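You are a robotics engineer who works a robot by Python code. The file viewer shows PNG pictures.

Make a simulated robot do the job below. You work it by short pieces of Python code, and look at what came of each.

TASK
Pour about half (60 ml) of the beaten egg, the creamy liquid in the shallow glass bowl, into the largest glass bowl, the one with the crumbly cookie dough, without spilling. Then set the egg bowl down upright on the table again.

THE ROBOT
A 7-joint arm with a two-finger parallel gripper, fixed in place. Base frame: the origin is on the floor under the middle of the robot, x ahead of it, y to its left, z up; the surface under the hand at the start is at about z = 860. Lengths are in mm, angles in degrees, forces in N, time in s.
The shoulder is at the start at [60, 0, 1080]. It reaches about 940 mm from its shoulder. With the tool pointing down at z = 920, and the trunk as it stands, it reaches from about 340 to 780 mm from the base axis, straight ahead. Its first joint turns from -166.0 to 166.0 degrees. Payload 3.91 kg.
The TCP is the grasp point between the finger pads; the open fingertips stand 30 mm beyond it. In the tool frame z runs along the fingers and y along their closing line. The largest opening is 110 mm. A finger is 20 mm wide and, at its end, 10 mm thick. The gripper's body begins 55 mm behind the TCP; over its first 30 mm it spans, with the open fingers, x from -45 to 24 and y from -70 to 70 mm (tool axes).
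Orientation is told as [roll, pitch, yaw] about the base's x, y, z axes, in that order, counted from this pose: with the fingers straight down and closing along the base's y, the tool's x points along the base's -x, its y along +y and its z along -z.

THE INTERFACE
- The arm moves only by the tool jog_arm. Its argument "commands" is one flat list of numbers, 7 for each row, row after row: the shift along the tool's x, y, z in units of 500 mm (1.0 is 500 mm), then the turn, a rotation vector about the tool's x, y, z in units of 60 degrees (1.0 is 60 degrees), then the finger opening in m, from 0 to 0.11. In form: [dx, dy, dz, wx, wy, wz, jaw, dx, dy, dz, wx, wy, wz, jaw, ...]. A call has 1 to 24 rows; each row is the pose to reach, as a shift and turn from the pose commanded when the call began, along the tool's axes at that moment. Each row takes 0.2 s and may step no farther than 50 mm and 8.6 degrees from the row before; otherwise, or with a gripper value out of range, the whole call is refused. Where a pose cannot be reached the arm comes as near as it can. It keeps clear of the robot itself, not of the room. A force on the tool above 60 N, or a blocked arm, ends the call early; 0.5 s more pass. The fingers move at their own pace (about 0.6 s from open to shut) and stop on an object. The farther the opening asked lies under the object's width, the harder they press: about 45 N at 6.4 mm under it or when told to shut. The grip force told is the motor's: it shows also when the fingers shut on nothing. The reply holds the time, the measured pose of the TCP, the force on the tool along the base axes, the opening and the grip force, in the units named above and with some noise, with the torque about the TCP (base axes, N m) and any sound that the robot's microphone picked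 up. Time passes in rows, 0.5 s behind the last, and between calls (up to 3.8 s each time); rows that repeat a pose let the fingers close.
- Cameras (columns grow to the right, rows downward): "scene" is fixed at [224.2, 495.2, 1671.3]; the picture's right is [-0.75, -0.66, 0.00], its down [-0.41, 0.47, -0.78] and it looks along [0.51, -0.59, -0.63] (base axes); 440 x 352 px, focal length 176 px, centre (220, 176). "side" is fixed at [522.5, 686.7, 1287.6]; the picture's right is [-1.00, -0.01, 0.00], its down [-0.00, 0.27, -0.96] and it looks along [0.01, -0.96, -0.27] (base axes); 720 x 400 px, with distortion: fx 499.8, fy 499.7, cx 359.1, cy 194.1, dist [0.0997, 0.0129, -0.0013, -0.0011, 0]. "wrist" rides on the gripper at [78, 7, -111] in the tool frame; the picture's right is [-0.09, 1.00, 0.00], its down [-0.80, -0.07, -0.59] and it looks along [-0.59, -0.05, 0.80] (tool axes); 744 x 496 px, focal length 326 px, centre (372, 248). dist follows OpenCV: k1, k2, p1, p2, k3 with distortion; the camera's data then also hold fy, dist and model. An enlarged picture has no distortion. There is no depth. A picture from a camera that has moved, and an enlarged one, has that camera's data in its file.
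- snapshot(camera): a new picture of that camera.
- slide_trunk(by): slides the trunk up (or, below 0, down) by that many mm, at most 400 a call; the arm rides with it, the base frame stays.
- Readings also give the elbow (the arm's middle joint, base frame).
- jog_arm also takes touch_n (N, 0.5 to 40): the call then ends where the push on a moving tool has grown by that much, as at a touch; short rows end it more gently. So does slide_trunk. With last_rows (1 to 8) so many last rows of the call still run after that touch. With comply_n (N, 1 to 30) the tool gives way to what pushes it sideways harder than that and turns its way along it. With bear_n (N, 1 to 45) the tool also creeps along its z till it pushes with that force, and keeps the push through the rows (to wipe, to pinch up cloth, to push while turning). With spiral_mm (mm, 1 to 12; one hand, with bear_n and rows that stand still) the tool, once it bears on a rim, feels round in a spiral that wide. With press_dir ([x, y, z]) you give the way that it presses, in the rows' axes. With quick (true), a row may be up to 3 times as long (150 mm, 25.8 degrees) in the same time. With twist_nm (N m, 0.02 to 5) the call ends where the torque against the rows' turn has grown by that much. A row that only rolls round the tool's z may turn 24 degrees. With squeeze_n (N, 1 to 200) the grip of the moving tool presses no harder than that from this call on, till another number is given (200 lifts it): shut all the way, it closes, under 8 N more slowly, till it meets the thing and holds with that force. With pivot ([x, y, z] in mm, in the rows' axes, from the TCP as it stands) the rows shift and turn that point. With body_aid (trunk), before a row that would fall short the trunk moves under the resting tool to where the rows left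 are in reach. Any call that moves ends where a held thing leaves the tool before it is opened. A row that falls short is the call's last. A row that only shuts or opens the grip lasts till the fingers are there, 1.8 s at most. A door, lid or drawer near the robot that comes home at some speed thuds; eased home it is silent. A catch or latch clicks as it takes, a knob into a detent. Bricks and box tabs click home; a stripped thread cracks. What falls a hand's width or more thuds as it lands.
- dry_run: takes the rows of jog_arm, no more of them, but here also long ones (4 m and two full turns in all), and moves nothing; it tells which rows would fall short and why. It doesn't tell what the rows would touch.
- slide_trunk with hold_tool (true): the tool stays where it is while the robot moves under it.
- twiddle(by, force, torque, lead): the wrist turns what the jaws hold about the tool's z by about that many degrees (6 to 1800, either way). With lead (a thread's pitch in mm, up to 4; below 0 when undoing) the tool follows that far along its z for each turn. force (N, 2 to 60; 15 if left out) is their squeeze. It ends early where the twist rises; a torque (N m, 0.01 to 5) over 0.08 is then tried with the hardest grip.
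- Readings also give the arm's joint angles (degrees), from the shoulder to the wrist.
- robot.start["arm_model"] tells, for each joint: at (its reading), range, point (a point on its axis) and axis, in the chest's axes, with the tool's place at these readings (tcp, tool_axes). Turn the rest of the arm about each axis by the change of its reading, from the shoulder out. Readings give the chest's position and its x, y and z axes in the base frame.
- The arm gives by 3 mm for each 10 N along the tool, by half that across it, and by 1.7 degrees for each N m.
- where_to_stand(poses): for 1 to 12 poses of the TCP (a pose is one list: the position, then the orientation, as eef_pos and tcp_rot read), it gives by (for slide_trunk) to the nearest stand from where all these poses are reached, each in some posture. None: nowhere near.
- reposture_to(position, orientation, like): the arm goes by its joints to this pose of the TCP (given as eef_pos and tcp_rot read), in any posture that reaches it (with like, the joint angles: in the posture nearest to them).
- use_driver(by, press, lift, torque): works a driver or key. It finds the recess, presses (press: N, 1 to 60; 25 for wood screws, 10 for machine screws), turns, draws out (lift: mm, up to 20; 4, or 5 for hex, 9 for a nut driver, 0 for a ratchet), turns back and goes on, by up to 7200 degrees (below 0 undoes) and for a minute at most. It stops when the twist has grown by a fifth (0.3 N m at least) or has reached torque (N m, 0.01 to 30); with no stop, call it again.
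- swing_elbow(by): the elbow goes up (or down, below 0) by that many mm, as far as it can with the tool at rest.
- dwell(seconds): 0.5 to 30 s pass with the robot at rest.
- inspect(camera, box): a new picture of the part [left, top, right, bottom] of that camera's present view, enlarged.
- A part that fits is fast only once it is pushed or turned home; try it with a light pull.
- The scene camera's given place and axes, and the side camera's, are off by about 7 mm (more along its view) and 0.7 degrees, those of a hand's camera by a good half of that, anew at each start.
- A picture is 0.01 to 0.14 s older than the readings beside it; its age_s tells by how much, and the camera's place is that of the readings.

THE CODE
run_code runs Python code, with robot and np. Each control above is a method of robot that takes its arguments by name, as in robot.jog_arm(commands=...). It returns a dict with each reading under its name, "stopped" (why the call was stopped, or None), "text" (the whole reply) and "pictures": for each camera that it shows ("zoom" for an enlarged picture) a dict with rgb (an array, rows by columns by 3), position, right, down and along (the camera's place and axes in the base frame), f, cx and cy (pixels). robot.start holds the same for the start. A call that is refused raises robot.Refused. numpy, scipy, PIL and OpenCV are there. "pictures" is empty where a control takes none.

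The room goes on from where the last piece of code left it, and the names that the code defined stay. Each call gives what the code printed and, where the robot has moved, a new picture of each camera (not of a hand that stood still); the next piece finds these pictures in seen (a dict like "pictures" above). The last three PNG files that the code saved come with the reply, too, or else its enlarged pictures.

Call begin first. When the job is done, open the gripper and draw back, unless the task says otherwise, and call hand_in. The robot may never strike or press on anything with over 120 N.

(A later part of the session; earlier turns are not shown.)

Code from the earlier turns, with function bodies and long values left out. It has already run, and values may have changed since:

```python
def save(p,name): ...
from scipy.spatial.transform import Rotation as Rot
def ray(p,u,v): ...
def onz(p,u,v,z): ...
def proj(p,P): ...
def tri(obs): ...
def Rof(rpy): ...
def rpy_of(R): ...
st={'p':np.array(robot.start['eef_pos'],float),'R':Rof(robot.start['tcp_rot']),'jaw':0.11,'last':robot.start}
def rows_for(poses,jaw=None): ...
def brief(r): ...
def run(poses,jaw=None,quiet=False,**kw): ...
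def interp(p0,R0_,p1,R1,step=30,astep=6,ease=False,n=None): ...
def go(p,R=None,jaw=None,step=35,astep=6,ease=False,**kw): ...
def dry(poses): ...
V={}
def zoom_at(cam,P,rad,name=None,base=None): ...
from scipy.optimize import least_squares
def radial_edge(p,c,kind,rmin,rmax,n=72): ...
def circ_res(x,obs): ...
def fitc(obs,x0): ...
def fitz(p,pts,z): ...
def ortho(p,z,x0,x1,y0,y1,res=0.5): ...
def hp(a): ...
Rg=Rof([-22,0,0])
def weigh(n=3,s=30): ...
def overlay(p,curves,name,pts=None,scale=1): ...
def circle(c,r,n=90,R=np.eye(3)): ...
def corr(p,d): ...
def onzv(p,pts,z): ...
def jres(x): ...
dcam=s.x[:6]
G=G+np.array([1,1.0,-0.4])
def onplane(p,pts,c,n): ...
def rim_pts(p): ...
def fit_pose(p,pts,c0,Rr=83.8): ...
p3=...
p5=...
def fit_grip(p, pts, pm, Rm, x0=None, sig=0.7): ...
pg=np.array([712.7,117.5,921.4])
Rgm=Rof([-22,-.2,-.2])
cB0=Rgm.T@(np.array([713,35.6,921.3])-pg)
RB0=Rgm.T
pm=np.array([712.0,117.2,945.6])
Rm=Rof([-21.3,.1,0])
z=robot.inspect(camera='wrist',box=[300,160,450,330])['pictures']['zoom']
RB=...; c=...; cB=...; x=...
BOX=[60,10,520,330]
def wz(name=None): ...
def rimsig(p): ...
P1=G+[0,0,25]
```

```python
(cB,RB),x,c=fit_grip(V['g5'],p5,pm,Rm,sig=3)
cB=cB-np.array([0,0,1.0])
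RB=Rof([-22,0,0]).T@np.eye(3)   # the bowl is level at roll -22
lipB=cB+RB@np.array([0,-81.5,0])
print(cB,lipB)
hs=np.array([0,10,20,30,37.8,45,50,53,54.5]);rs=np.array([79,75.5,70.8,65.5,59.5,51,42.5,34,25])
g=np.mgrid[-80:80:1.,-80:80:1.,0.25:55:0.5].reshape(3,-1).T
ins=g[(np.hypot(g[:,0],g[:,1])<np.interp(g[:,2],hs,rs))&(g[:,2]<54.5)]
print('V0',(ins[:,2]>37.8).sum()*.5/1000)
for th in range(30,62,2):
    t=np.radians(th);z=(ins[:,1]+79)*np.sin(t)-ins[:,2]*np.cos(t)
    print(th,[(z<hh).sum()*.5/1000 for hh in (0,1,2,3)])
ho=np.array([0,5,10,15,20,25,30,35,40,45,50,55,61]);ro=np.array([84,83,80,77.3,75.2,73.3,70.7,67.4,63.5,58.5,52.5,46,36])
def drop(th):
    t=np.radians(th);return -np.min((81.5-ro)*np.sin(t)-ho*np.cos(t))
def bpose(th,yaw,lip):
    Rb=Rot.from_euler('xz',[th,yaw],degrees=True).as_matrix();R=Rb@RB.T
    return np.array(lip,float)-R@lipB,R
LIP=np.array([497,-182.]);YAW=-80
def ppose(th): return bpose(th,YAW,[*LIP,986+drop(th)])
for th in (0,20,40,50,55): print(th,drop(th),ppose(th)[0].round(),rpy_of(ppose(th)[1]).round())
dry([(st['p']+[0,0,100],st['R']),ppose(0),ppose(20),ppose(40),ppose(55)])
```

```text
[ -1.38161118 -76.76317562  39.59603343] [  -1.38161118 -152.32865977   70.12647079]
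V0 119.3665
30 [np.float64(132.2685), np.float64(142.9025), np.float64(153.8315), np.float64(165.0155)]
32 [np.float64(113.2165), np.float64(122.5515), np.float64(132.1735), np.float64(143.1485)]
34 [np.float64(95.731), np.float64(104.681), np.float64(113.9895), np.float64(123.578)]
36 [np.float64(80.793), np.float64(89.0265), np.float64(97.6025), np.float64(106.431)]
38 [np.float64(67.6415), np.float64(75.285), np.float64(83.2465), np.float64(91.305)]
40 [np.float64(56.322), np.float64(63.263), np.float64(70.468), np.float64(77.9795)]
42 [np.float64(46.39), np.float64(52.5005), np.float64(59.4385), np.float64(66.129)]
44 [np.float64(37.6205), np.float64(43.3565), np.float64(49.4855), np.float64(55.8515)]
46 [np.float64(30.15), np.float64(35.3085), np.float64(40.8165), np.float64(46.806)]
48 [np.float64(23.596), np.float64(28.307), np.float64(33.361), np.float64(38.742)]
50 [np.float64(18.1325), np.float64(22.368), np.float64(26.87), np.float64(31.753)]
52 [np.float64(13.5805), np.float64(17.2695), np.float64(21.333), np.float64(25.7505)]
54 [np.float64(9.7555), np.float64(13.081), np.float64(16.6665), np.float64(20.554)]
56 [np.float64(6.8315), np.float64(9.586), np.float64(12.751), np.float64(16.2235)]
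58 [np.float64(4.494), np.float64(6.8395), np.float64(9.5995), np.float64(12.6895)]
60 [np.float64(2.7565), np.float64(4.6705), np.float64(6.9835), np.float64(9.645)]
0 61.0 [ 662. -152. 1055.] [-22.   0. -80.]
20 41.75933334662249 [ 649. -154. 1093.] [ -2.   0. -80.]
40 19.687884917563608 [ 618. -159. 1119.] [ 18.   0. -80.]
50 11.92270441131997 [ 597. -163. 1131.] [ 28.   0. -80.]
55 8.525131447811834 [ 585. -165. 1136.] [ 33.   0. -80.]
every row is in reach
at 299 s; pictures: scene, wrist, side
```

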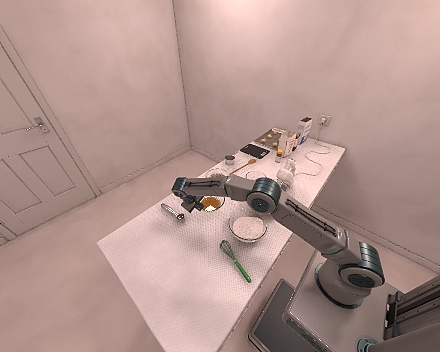

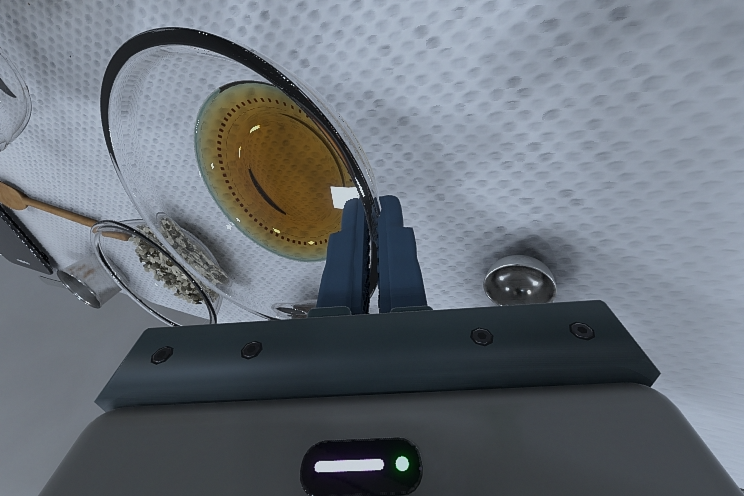

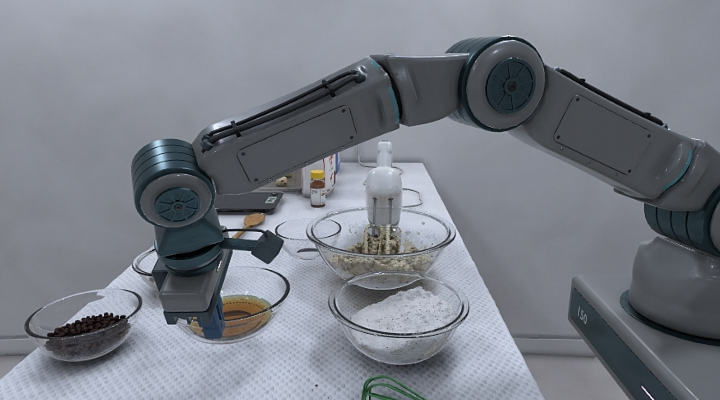

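```python
def smooth(p,R,n=24,**kw):
    ps=interp(st['p'],st['R'],np.array(p,float),R,ease=True,n=n);return run(ps,**kw)
smooth([712,117,1080],Rg,n=18);print(rimsig(wz()))
pp,Rp=ppose(0)
pmid=np.array([700,-10,1080.]);Rmid=bpose(0,-40,[0,0,0])[1]
smooth(pmid,Rmid);print(rimsig(wz()))
r=smooth(pp+[0,0,20],Rp);print(rimsig(wz('a.png')))
print(r['text'])
z=robot.inspect(camera='side',box=[240,110,470,300])['pictures']['zoom'];save(z,'b.png');V['p0s']=z
```

```text
t 302.6 pos [712.3, 116.9, 1078.3] rot [-22.2, -0.1, -0.1] F [0.2, 0.4, -4.1] T [0.37, -0.02, 0.0] w 3.9 45.0 stop None
(np.float64(37.9), np.float64(21.6), np.float64(38.3))
t 307.8 pos [700.5, -12.0, 1079.9] rot [-22.2, 0.1, -40.1] F [0.4, -0.4, -4.3] T [0.24, -0.21, -0.01] w 3.9 44.9 stop None
(np.float64(37.9), np.float64(17.9), 0)
t 313.5 pos [661.1, -152.5, 1073.5] rot [-22.0, -0.2, -79.8] F [0.5, 0.4, -4.1] T [0.08, -0.39, 0.04] w 3.9 44.6 stop None
(np.float64(37.6), np.float64(11.4), np.float64(5.6))
t: 313.5
eef_pos: [661.1, -152.5, 1073.5]
tcp_rot: [-22.0, -0.2, -79.8]
wrist_force: [0.5, 0.4, -4.1]
torque: [0.08, -0.39, 0.04]
grip_width: 3.9
gripper_force: 44.6
joint angles: [8.3, 56.8, -9.7, 38.6, -1.3, 104.9, 64.6]
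elbow: [393.9, -54.9, 1258.0]
joints allow a turn about the tool's z of: [120.0, -250.0]
trunk travel left (down, up): [-525.0, 85.0]
chest position: [-0.3, -0.8, 1079.7]
chest axes: [[1.0, 0.0, -0.0002], [0.0, 1.0, 0.0], [0.0002, 0.0, 1.0]]
at 313 s; pictures: scene, wrist, side, a.png, b.png
```

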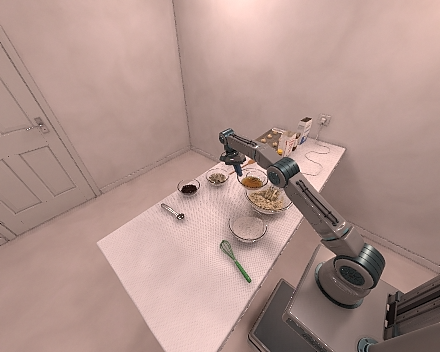

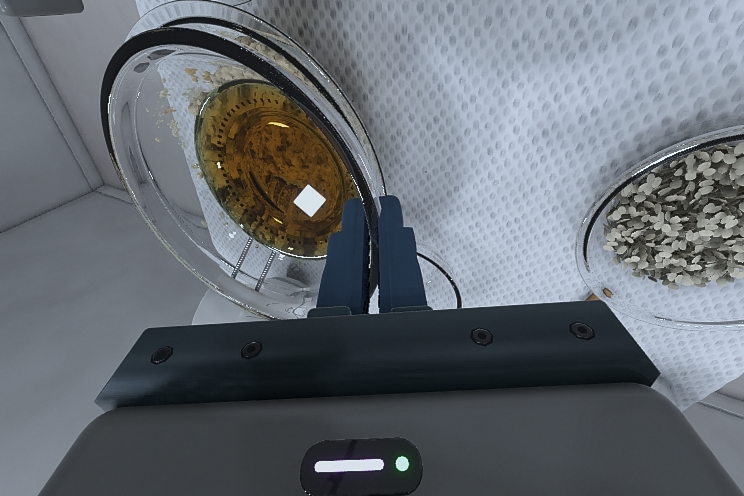

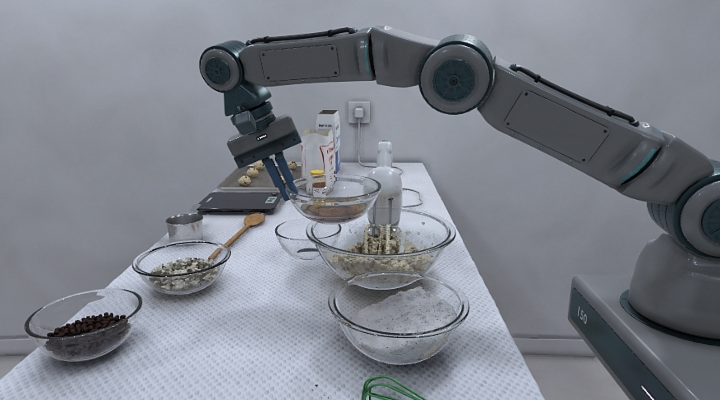

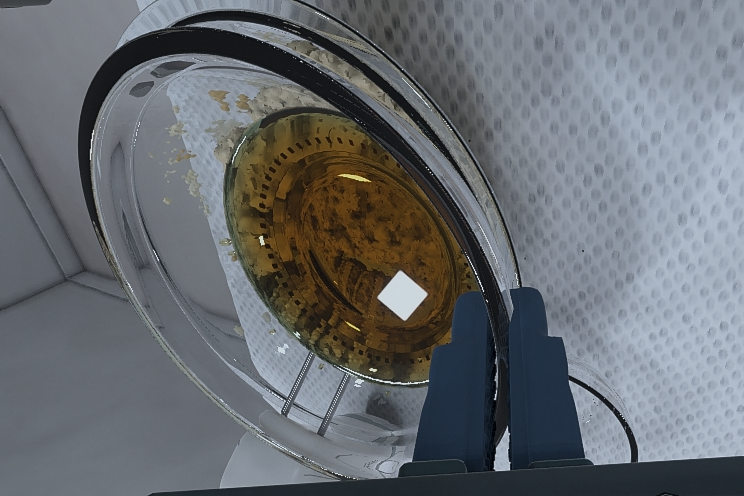

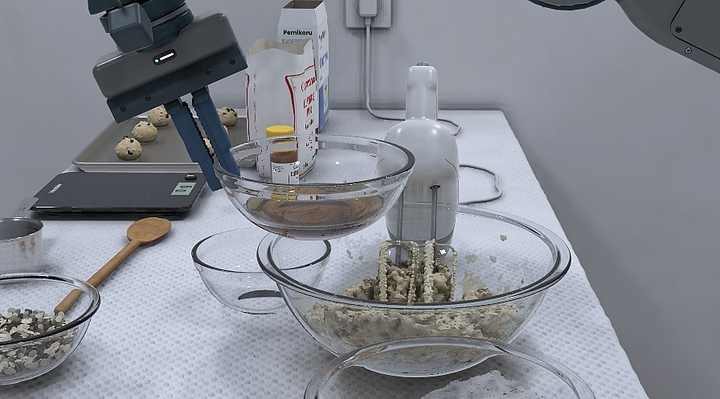

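```python
TH=0
def tilt(th1,n,hold=0,**kw):
    global TH
    ths=TH+(th1-TH)*(1-np.cos(np.pi*np.arange(1,n+1)/n))/2
    ps=[ppose(t) for t in ths]+[ppose(th1)]*hold
    r=run(ps,**kw);TH=th1;return r
smooth(*ppose(0),n=8)
r=tilt(25,24)
w0=weigh(6)
def looks():
    wz('a.png')
    z=robot.inspect(camera='side',box=[280,150,460,290])['pictures']['zoom'];save(z,'b.png');V['ls']=z
    z=robot.inspect(camera='scene',box=[230,160,305,220])['pictures']['zoom'];save(z,'c.png');V['lc']=z
looks()
```

```text
t 315.1 pos [661.7, -150.5, 1054.9] rot [-22.0, -0.2, -79.8] F [-0.9, 0.3, -4.4] T [0.1, -0.36, 0.01] w 3.9 45.4 stop None
t 320.4 pos [642.4, -156.6, 1099.7] rot [2.8, -0.1, -80.0] F [0.0, 0.1, -3.8] T [0.03, -0.28, -0.02] w 3.9 45.4 stop None
meanF [-8.000e-03 -2.000e-03 -4.412e+00] z: [-4.43 -4.42 -4.45 -4.4  -4.41 -4.36]
at 500 s; pictures: scene, wrist, side, a.png, b.png, c.png
```

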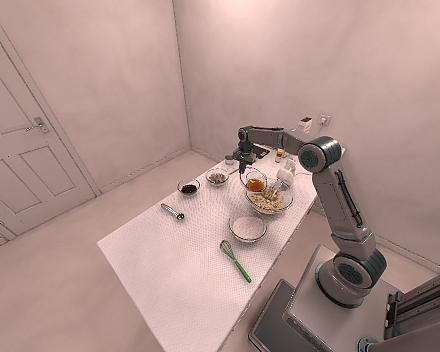

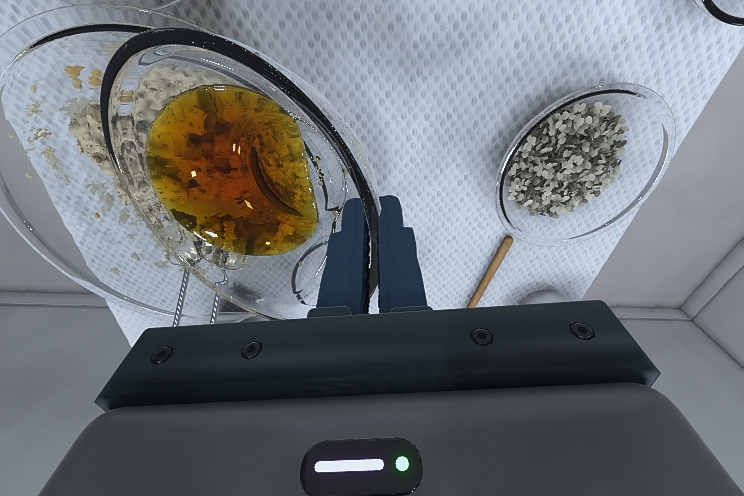

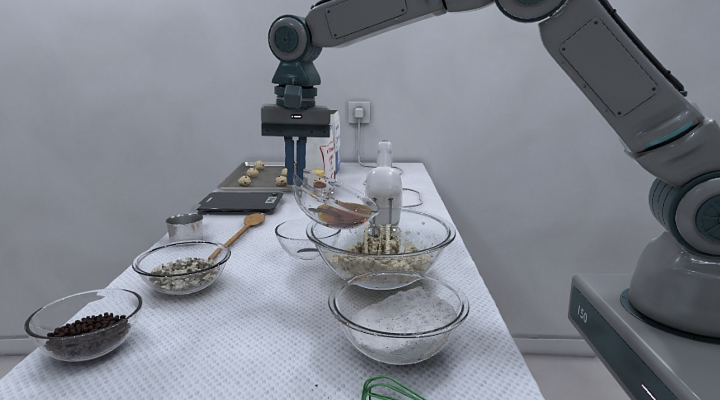

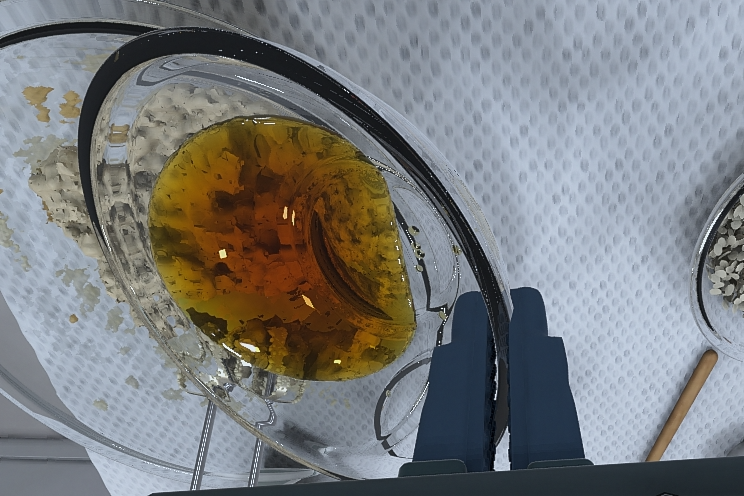

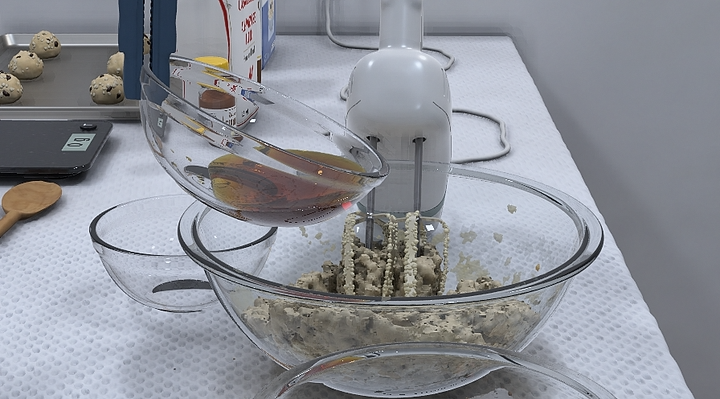

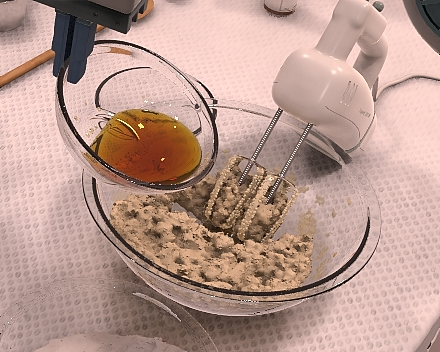

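```python
LIP=np.array([487,-182.])
smooth(*ppose(25),n=8)
tilt(30,8)
tilt(36,10,hold=4)
looks()
r=robot.dwell(seconds=2);print(r['mean force'])
tilt(26,10)
w1=weigh(4)
print('poured ml ~',(4.425+w1[:,2].mean())/9.81/1.03*1000)
```

```text
t 502.4 pos [632.7, -153.9, 1099.3] rot [2.8, -0.1, -80.1] F [-0.4, -0.5, -3.9] T [0.03, -0.29, 0.01] w 3.9 44.8 stop None
t 504.8 pos [623.9, -156.6, 1105.3] rot [7.9, 0.0, -79.9] F [0.0, -0.5, -4.4] T [0.05, -0.24, 0.04] w 3.9 45.2 stop None
t 507.7 pos [616.0, -156.9, 1114.7] rot [13.7, 0.1, -80.2] F [-0.4, -0.1, -4.4] T [0.03, -0.2, -0.02] w 3.9 45.2 stop None
[0.16, 0.16, -4.31]
t 513.4 pos [629.2, -155.2, 1100.9] rot [4.0, -0.1, -80.1] F [0.2, 0.9, -3.8] T [0.05, -0.27, 0.03] w 3.9 44.5 stop None
meanF [ 0.01   0.015 -4.27 ] z: [-4.24 -4.29 -4.27 -4.28]
poured ml ~ 15.340003760775051
at 634 s; pictures: scene, wrist, side, a.png, b.png, c.png
```

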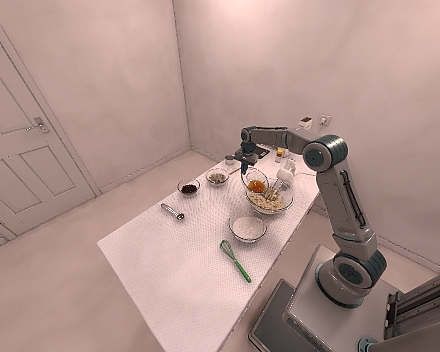

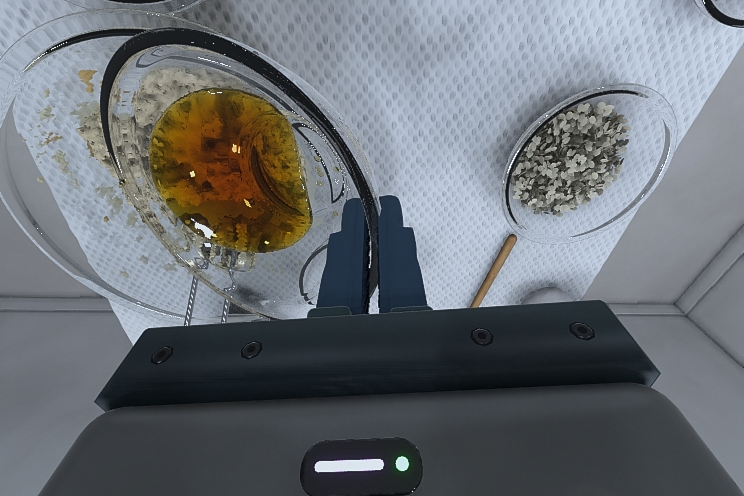

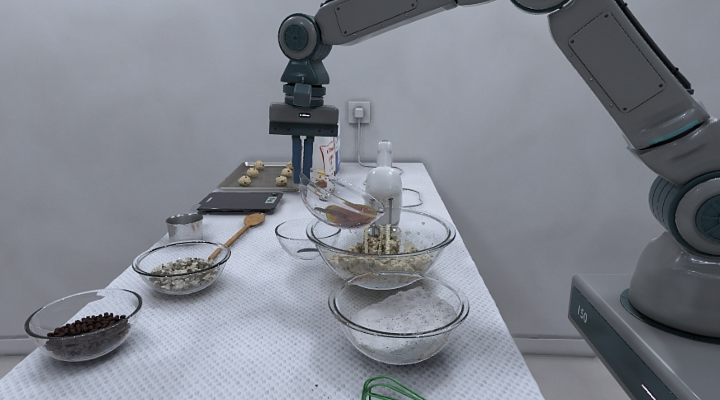

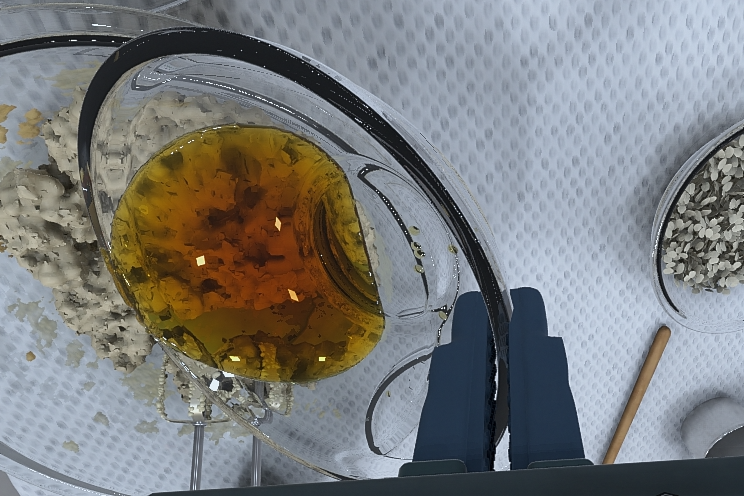

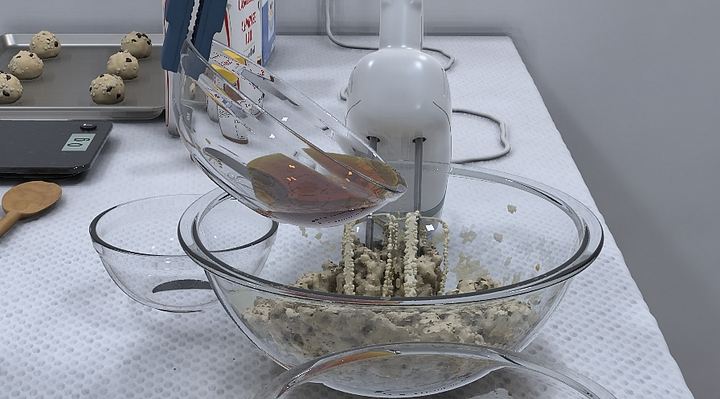

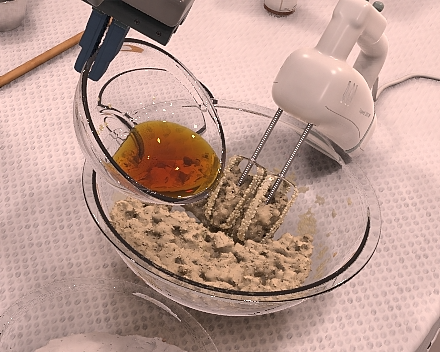

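```python
z=robot.inspect(camera='side',box=[320,190,440,290])['pictures']['zoom'];save(z,'d.png')
tilt(33,8)
tilt(40,10,hold=6)
z=robot.inspect(camera='side',box=[320,190,440,290])['pictures']['zoom'];save(z,'b.png')
z=robot.inspect(camera='scene',box=[230,160,305,220])['pictures']['zoom'];save(z,'c.png')
r=robot.dwell(seconds=1.6);print(r['mean force'])
z=robot.inspect(camera='side',box=[320,190,440,290])['pictures']['zoom'];save(z,'a.png')
tilt(28,10)
w2=weigh(4)
print('poured ml ~',(4.425+w2[:,2].mean())/9.81/1.03*1000)
```

```text
t 635.7 pos [620.3, -157.4, 1109.4] rot [10.8, 0.0, -80.1] F [-0.2, -0.9, -4.2] T [0.05, -0.21, 0.02] w 3.9 45.1 stop None
t 639.2 pos [607.6, -159.0, 1118.3] rot [17.7, 0.2, -80.2] F [0.0, -0.5, -4.2] T [0.05, -0.21, 0.02] w 3.9 45.0 stop None
[-0.26, 0.0, -4.01]
t 645.0 pos [628.6, -155.6, 1102.7] rot [6.2, -0.2, -80.2] F [0.0, -0.2, -4.7] T [0.01, -0.23, 0.0] w 3.9 45.3 stop None
meanF [ 0.008 -0.012 -4.01 ] z: [-4.   -4.03 -3.98 -4.03]
poured ml ~ 41.071622972397805
at 765 s; pictures: scene, wrist, side, b.png, c.png, a.png
```

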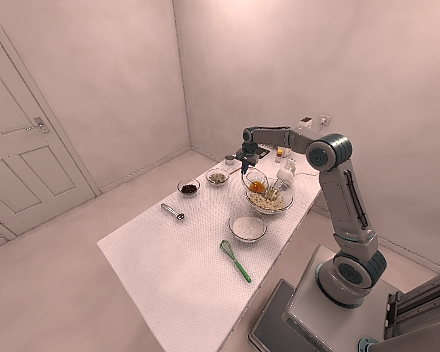

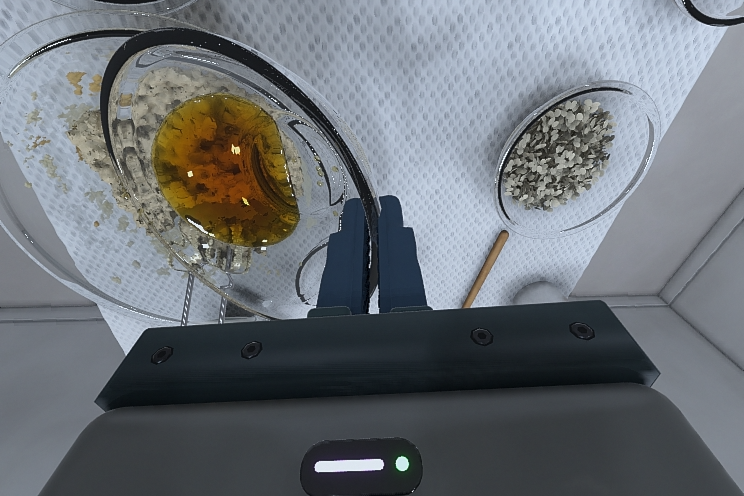

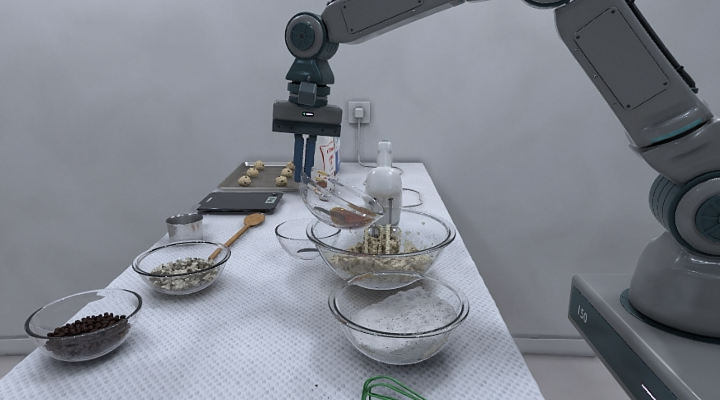

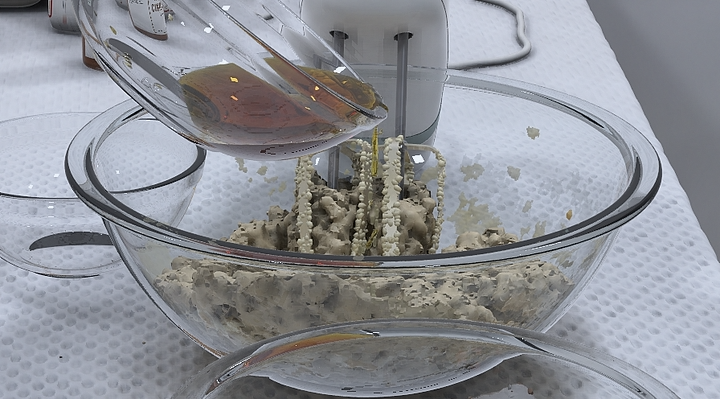

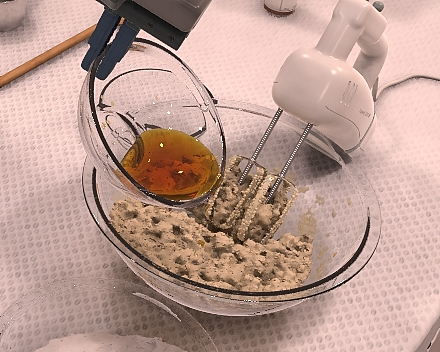

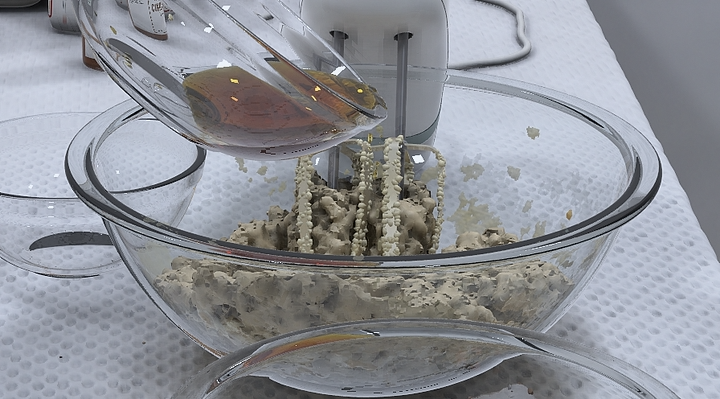

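```python
tilt(36.5,8)
tilt(43.3,10,hold=6)
z=robot.inspect(camera='side',box=[320,190,440,290])['pictures']['zoom'];save(z,'b.png')
r=robot.dwell(seconds=1.6);print(r['mean force'])
tilt(28,12)
w3=weigh(8)
print('poured ml ~',(4.425+w3[:,2].mean())/9.81/1.03*1000)
z=robot.inspect(camera='side',box=[320,190,440,290])['pictures']['zoom'];save(z,'a.png')
z=robot.inspect(camera='scene',box=[230,160,305,220])['pictures']['zoom'];save(z,'c.png')
```

```text
t 767.2 pos [615.3, -159.7, 1114.0] rot [14.3, 0.0, -80.1] F [0.0, 0.6, -4.8] T [0.03, -0.23, 0.0] w 3.9 45.1 stop None
t 770.6 pos [602.3, -160.9, 1122.7] rot [21.1, 0.0, -79.9] F [0.4, 0.0, -4.6] T [0.01, -0.14, -0.01] w 3.9 44.8 stop None
[-0.11, -0.09, -3.91]
t 775.6 pos [628.9, -156.1, 1102.4] rot [6.2, -0.2, -80.1] F [-0.2, 0.2, -4.2] T [0.05, -0.2, 0.03] w 3.9 45.3 stop None
meanF [ 1.000e-03 -4.000e-03 -3.829e+00] z: [-3.78 -3.83 -3.88 -3.81 -3.85 -3.81 -3.81 -3.86]
poured ml ~ 59.00953059588491
at 1016 s; pictures: scene, wrist, side, b.png, a.png, c.png
```

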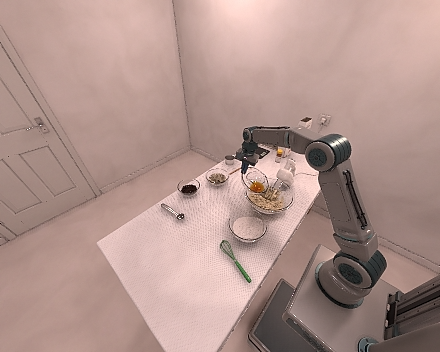

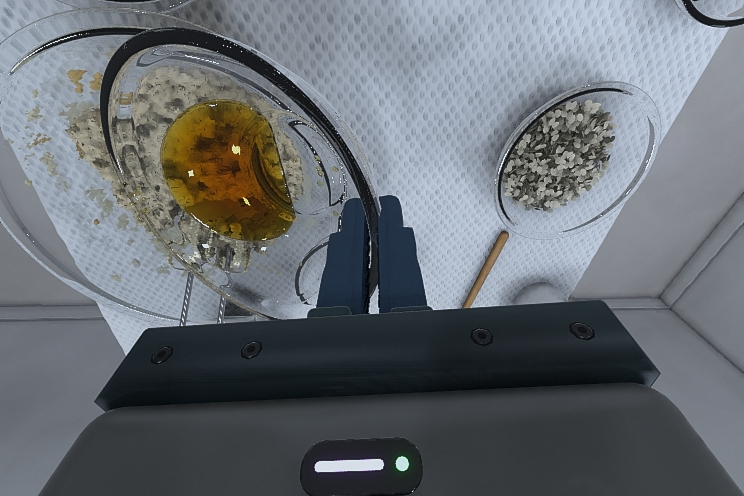

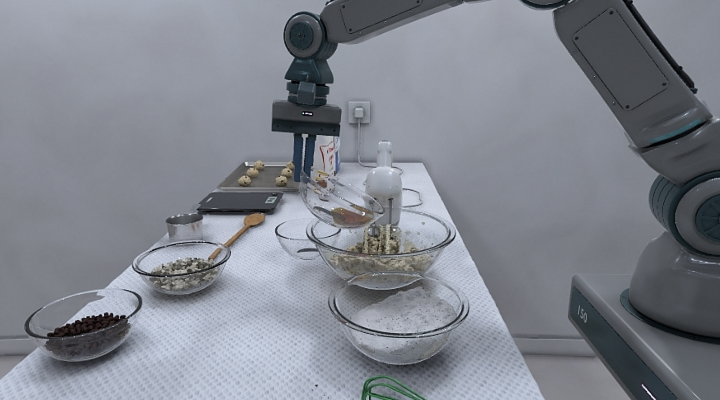

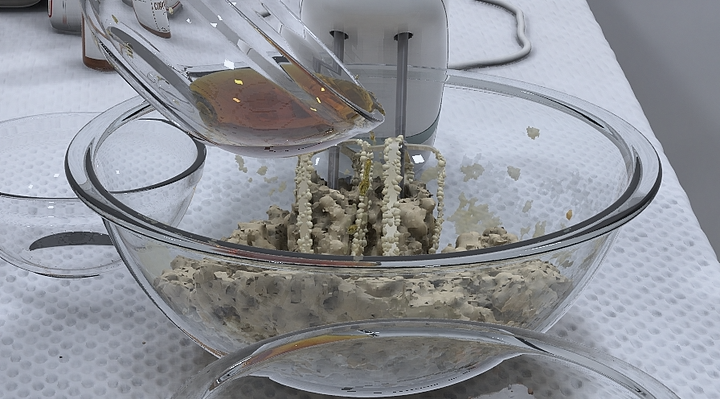

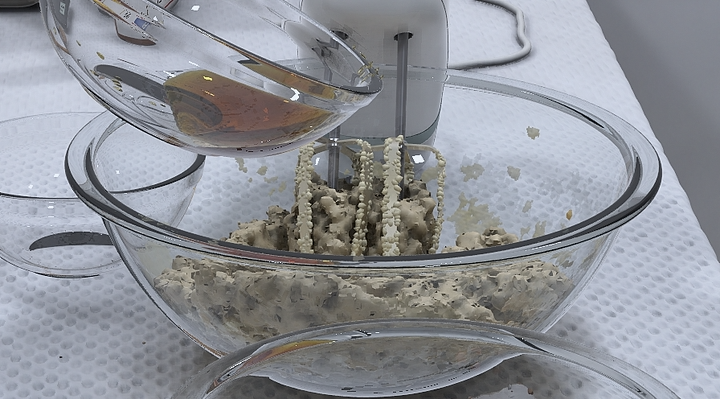

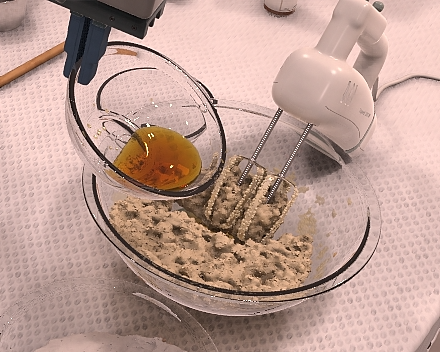

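```python
tilt(0,24)
robot.dwell(seconds=8)
pp,Rp=ppose(0)
smooth(pp+[0,0,25],Rp,n=10)
smooth(pmid,Rmid)
smooth([712,120,1070],Rg)
r=smooth([712.3,120.5,950],Rg,n=22)
print(rimsig(wz('a.png')))
z=robot.inspect(camera='side',box=[150,270,310,390])['pictures']['zoom'];save(z,'b.png')
z=robot.inspect(camera='side',box=[300,190,470,320])['pictures']['zoom'];save(z,'c.png')
```

```text
t 1021.0 pos [652.8, -153.0, 1054.0] rot [-22.1, 0.0, -80.1] F [-0.2, 0.7, -3.9] T [0.04, -0.32, 0.06] w 3.9 45.5 stop None
t 1031.4 pos [653.0, -154.4, 1078.1] rot [-22.2, 0.0, -80.0] F [0.4, -0.3, -4.3] T [0.03, -0.37, 0.0] w 3.9 44.8 stop None
t 1036.7 pos [701.1, -12.4, 1077.7] rot [-22.2, 0.2, -40.1] F [0.3, 0.0, -4.2] T [0.26, -0.21, 0.0] w 3.9 45.1 stop None
t 1042.2 pos [712.3, 119.9, 1069.2] rot [-22.3, 0.0, -0.1] F [0.3, 0.0, -3.4] T [0.33, 0.01, 0.02] w 3.9 44.4 stop None
t 1046.7 pos [710.3, 117.8, 946.0] rot [-22.3, 0.1, -0.1] F [-0.1, 0.1, -3.8] T [0.28, -0.02, 0.02] w 3.9 44.5 stop None
(np.float64(37.8), np.float64(21.3), np.float64(38.0))
at 1047 s; pictures: scene, wrist, side, a.png, b.png, c.png
```

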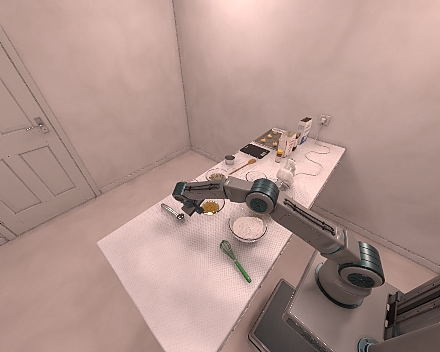

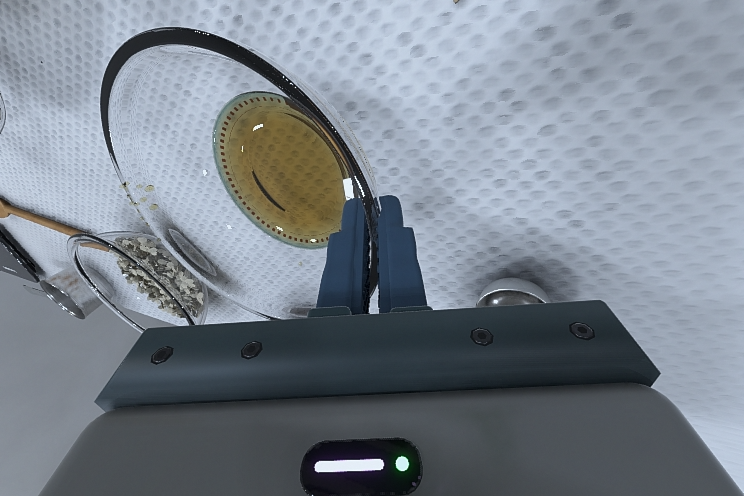

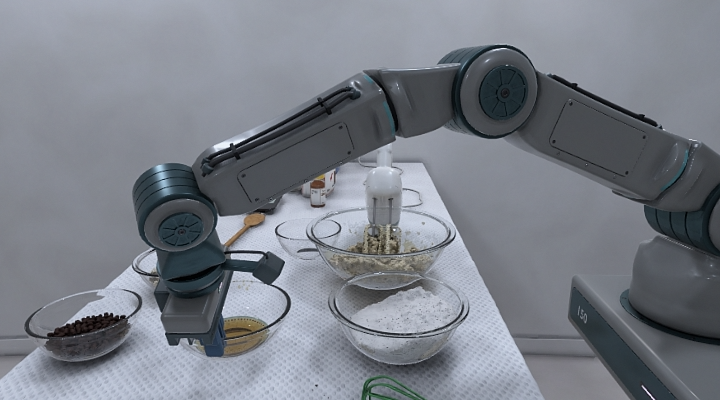

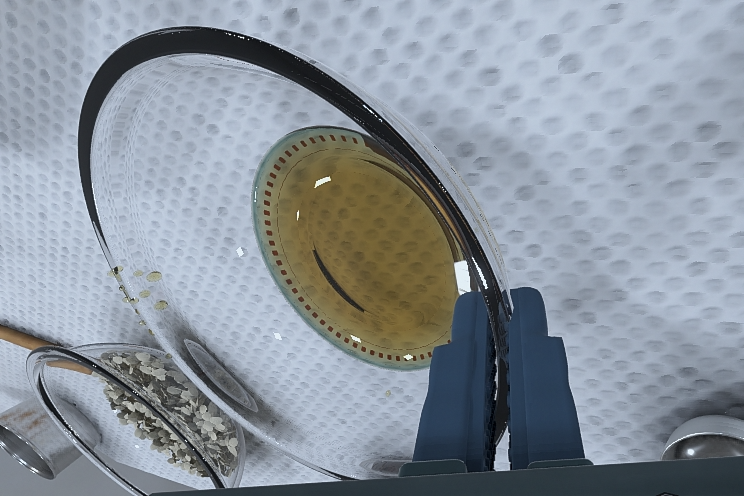

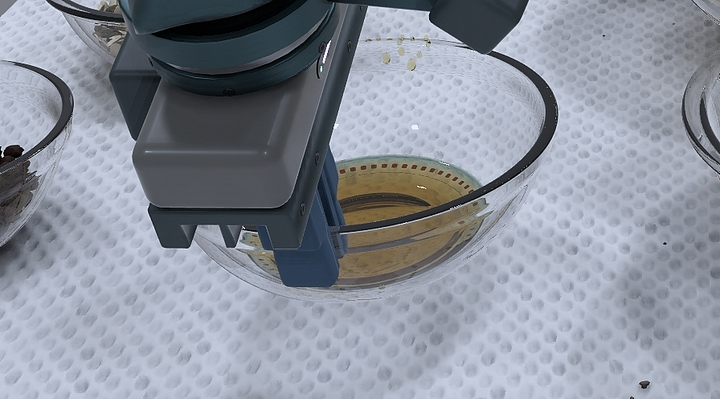

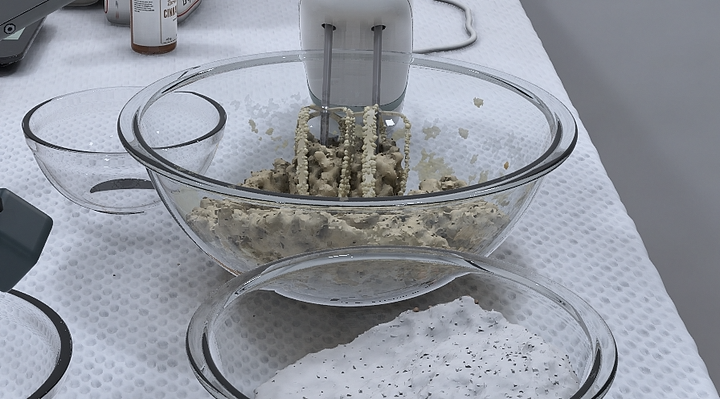

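```python
Rs=Rof([-21.8,0,0])
smooth([712.3,120.5,938],Rs,n=8)
ps=interp(st['p'],st['R'],np.array([712.3,120.5,924]),Rs,n=20)
r=run(ps,touch_n=2.5)
r=robot.dwell(seconds=3);brief(r);print(r['mean force'])
```

```text
t 1048.4 pos [713.1, 118.9, 936.1] rot [-21.7, 0.2, -0.1] F [0.2, 0.4, -3.5] T [0.32, -0.01, 0.03] w 3.9 44.9 stop None
!! t: 1051.6
eef_pos: [712.6, 121.0, 929.4]
tcp_rot: [-22.0, 0.1, -0.1]
wrist_force: [-0.3, 0.2, -2.0]
torque: [0.16, -0.05, -0.07]
grip_width: 3.9
gripper_force: 45.2
joint angles: [-15.6, 60.5, 2.7, 54.9, -24.4, 73.2, 26.2]
elbow: [396.0, 95.8, 1233.6]
joints allow a turn about the tool's z of: [170.0, -210.0]
trunk travel left (down, up): [-526.0, 84.0]
chest position: [0.5, -0.0, 1080.6]
chest axes: [[1.0, 0.0, -0.0002], [0.0, 1.0, -0.0001], [0.0002, 0.0001, 1.0]]
stopped in row 13: the force on the tool changed by as much as was asked; the commanded pose now lies on the row's line, as far along as the tool got
t 1051.6 pos [712.6, 121.0, 929.4] rot [-22.0, 0.1, -0.1] F [-0.3, 0.2, -2.0] T [0.16, -0.05, -0.07] w 3.9 45.2 stop stopped in row 13: the force on the tool changed by as much as was asked; the commanded pose now lies on the row's line, as far along as the tool got
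t 1054.6 pos [712.2, 120.8, 929.5] rot [-22.1, 0.0, 0.0] F [-1.0, 0.6, -2.0] T [0.18, -0.07, 0.04] w 3.9 45.1 stop None
[0.27, 0.4, -2.15]
at 1055 s; pictures: scene, wrist, side
```

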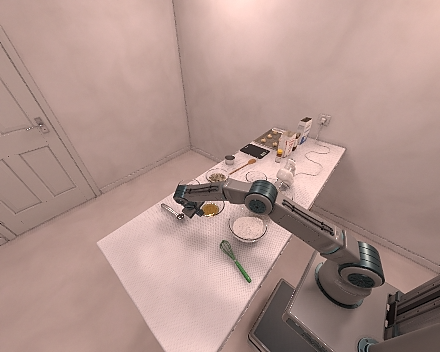

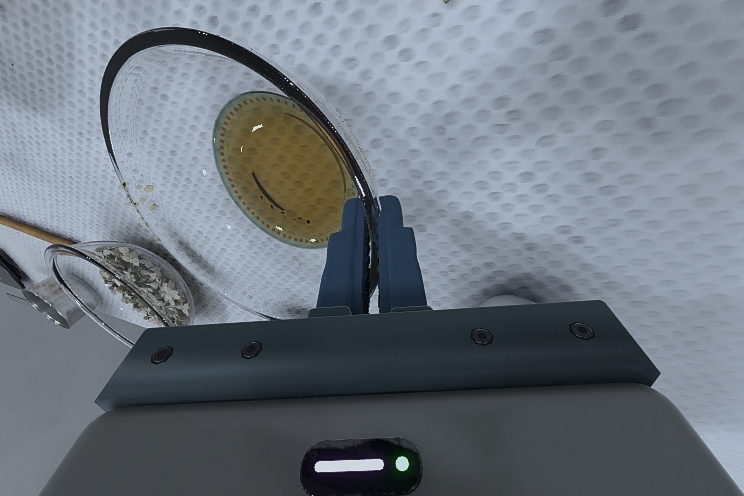

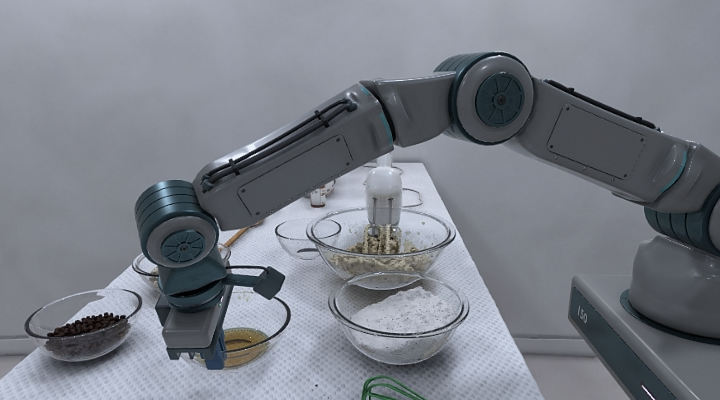

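```python
p=st['p']+[0,0,-0.7];R=st['R']
r=run([(p,R)]*5);print(r.get('mean force'))
r=run([(p,R,j) for j in (0.008,0.008,0.012,0.016,0.020,0.024,0.028,0.028,0.028)]);print(r.get('mean force'))
wz('a.png')
r=go(p-60*R[:,2],R,step=6,touch_n=4)
wz('b.png')
```

```text
t 1055.6 pos [712.2, 120.8, 929.5] rot [-22.1, 0.0, 0.0] F [0.3, 0.2, -2.0] T [0.2, -0.01, 0.03] w 3.9 44.6 stop None
[0.42, 0.48, -2.15]
t 1057.6 pos [711.5, 119.7, 928.6] rot [-21.9, 0.0, 0.0] F [-0.2, 0.2, -0.4] T [-0.04, -0.02, 0.0] w 28.0 0.0 stop None
[0.17, 0.12, -0.27]
t 1060.5 pos [712.1, 142.5, 985.1] rot [-21.9, 0.0, 0.0] F [-0.2, -0.2, 0.8] T [-0.02, 0.01, -0.02] w 28.0 0.0 stop None
at 1061 s; pictures: scene, wrist, side, a.png, b.png
```

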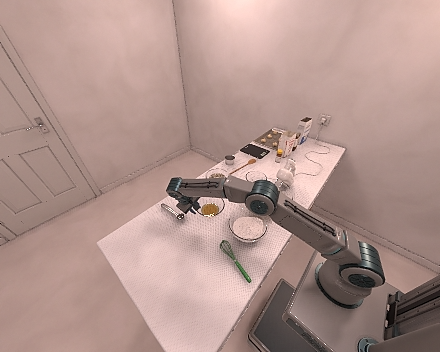

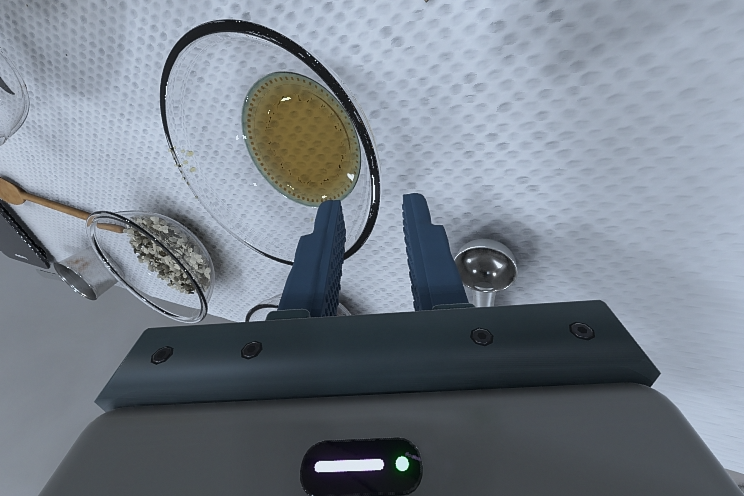

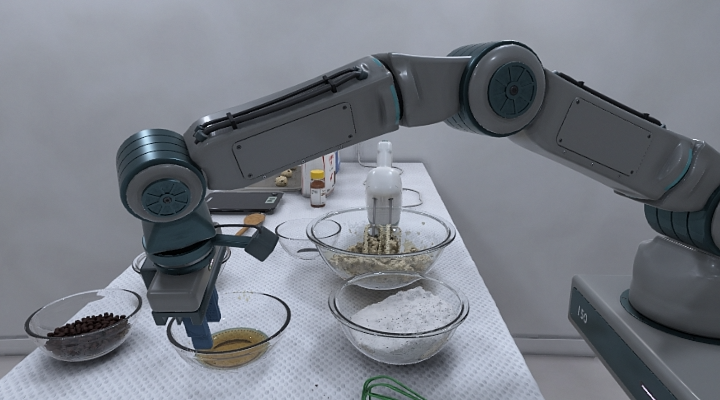

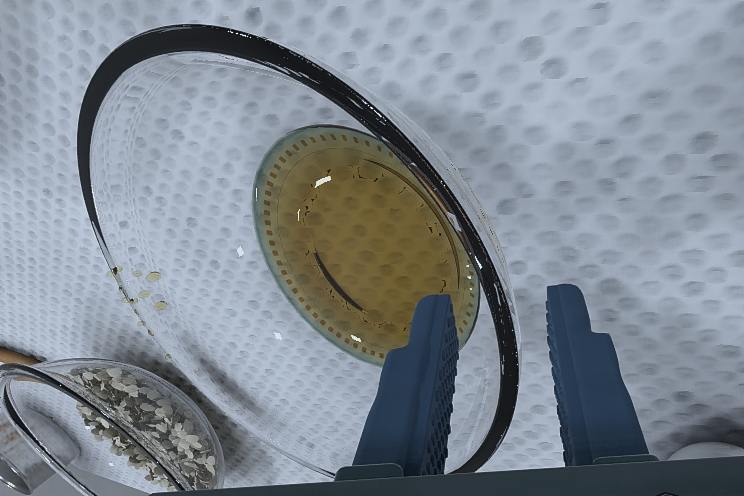

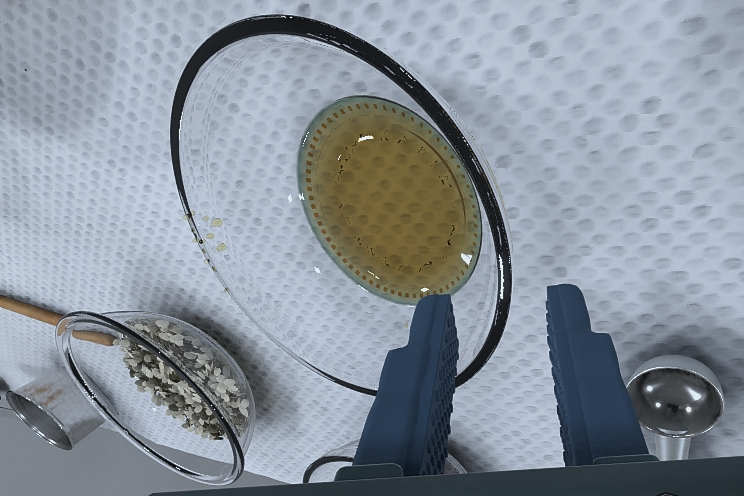

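```python
go([700,120,1100],[0,0,0],step=25)
go([640,30,1110],[0,0,0],jaw=0.11,step=25)
robot.dwell(seconds=1)
z=corr(zoom_at('wrist',[712,36,915],100,'a.png'),dcam)
c=proj(z,[712,36,877])[0]
lp=radial_edge(z,c,'l',90,190);rp=radial_edge(z,proj(z,[712,36,921.5])[0],'rim',180,300)
print('rim',fitz(z,rp,921.5))
for zz in (874,877,880): print(zz,fitz(z,lp,zz))
for h in (43,44,45,46): print(h,921.5-h,np.interp(h,hs,rs),(ins[:,2]>h).sum()*.5/1000)
go([470,-200,1200],[0,0,0],step=25)
z=robot.inspect(camera='wrist',box=[100,0,560,310])['pictures']['zoom'];save(z,'b.png')
z=robot.inspect(camera='scene',box=[170,160,300,260])['pictures']['zoom'];save(z,'c.png')
```

```text
t 1062.0 pos [697.1, 119.8, 1098.7] rot [-0.2, 0.1, 0.1] F [0.2, -0.7, -0.2] T [-0.02, 0.0, -0.02] w 28.0 0.0 stop None
t 1063.5 pos [637.0, 29.6, 1110.0] rot [-0.1, 0.0, 0.1] F [-0.7, -0.6, 0.0] T [-0.03, 0.02, -0.01] w 109.7 0.0 stop None
rim [713.8  36.1  83.9]
874 [715.6  36.1  53.8]
877 [714.2  36.1  53.3]
880 [712.9  36.1  52.8]
43 878.5 53.36111111111111 69.5235
44 877.5 52.18055555555556 60.7725
45 876.5 51.0 52.4075
46 875.5 49.3 44.5045
t 1067.4 pos [468.0, -200.3, 1200.6] rot [-0.1, 0.0, 0.1] F [0.5, -0.7, -0.2] T [0.0, -0.02, -0.03] w 109.7 0.1 stop None
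at 1067 s; pictures: scene, wrist, side, a.png, b.png, c.png
```

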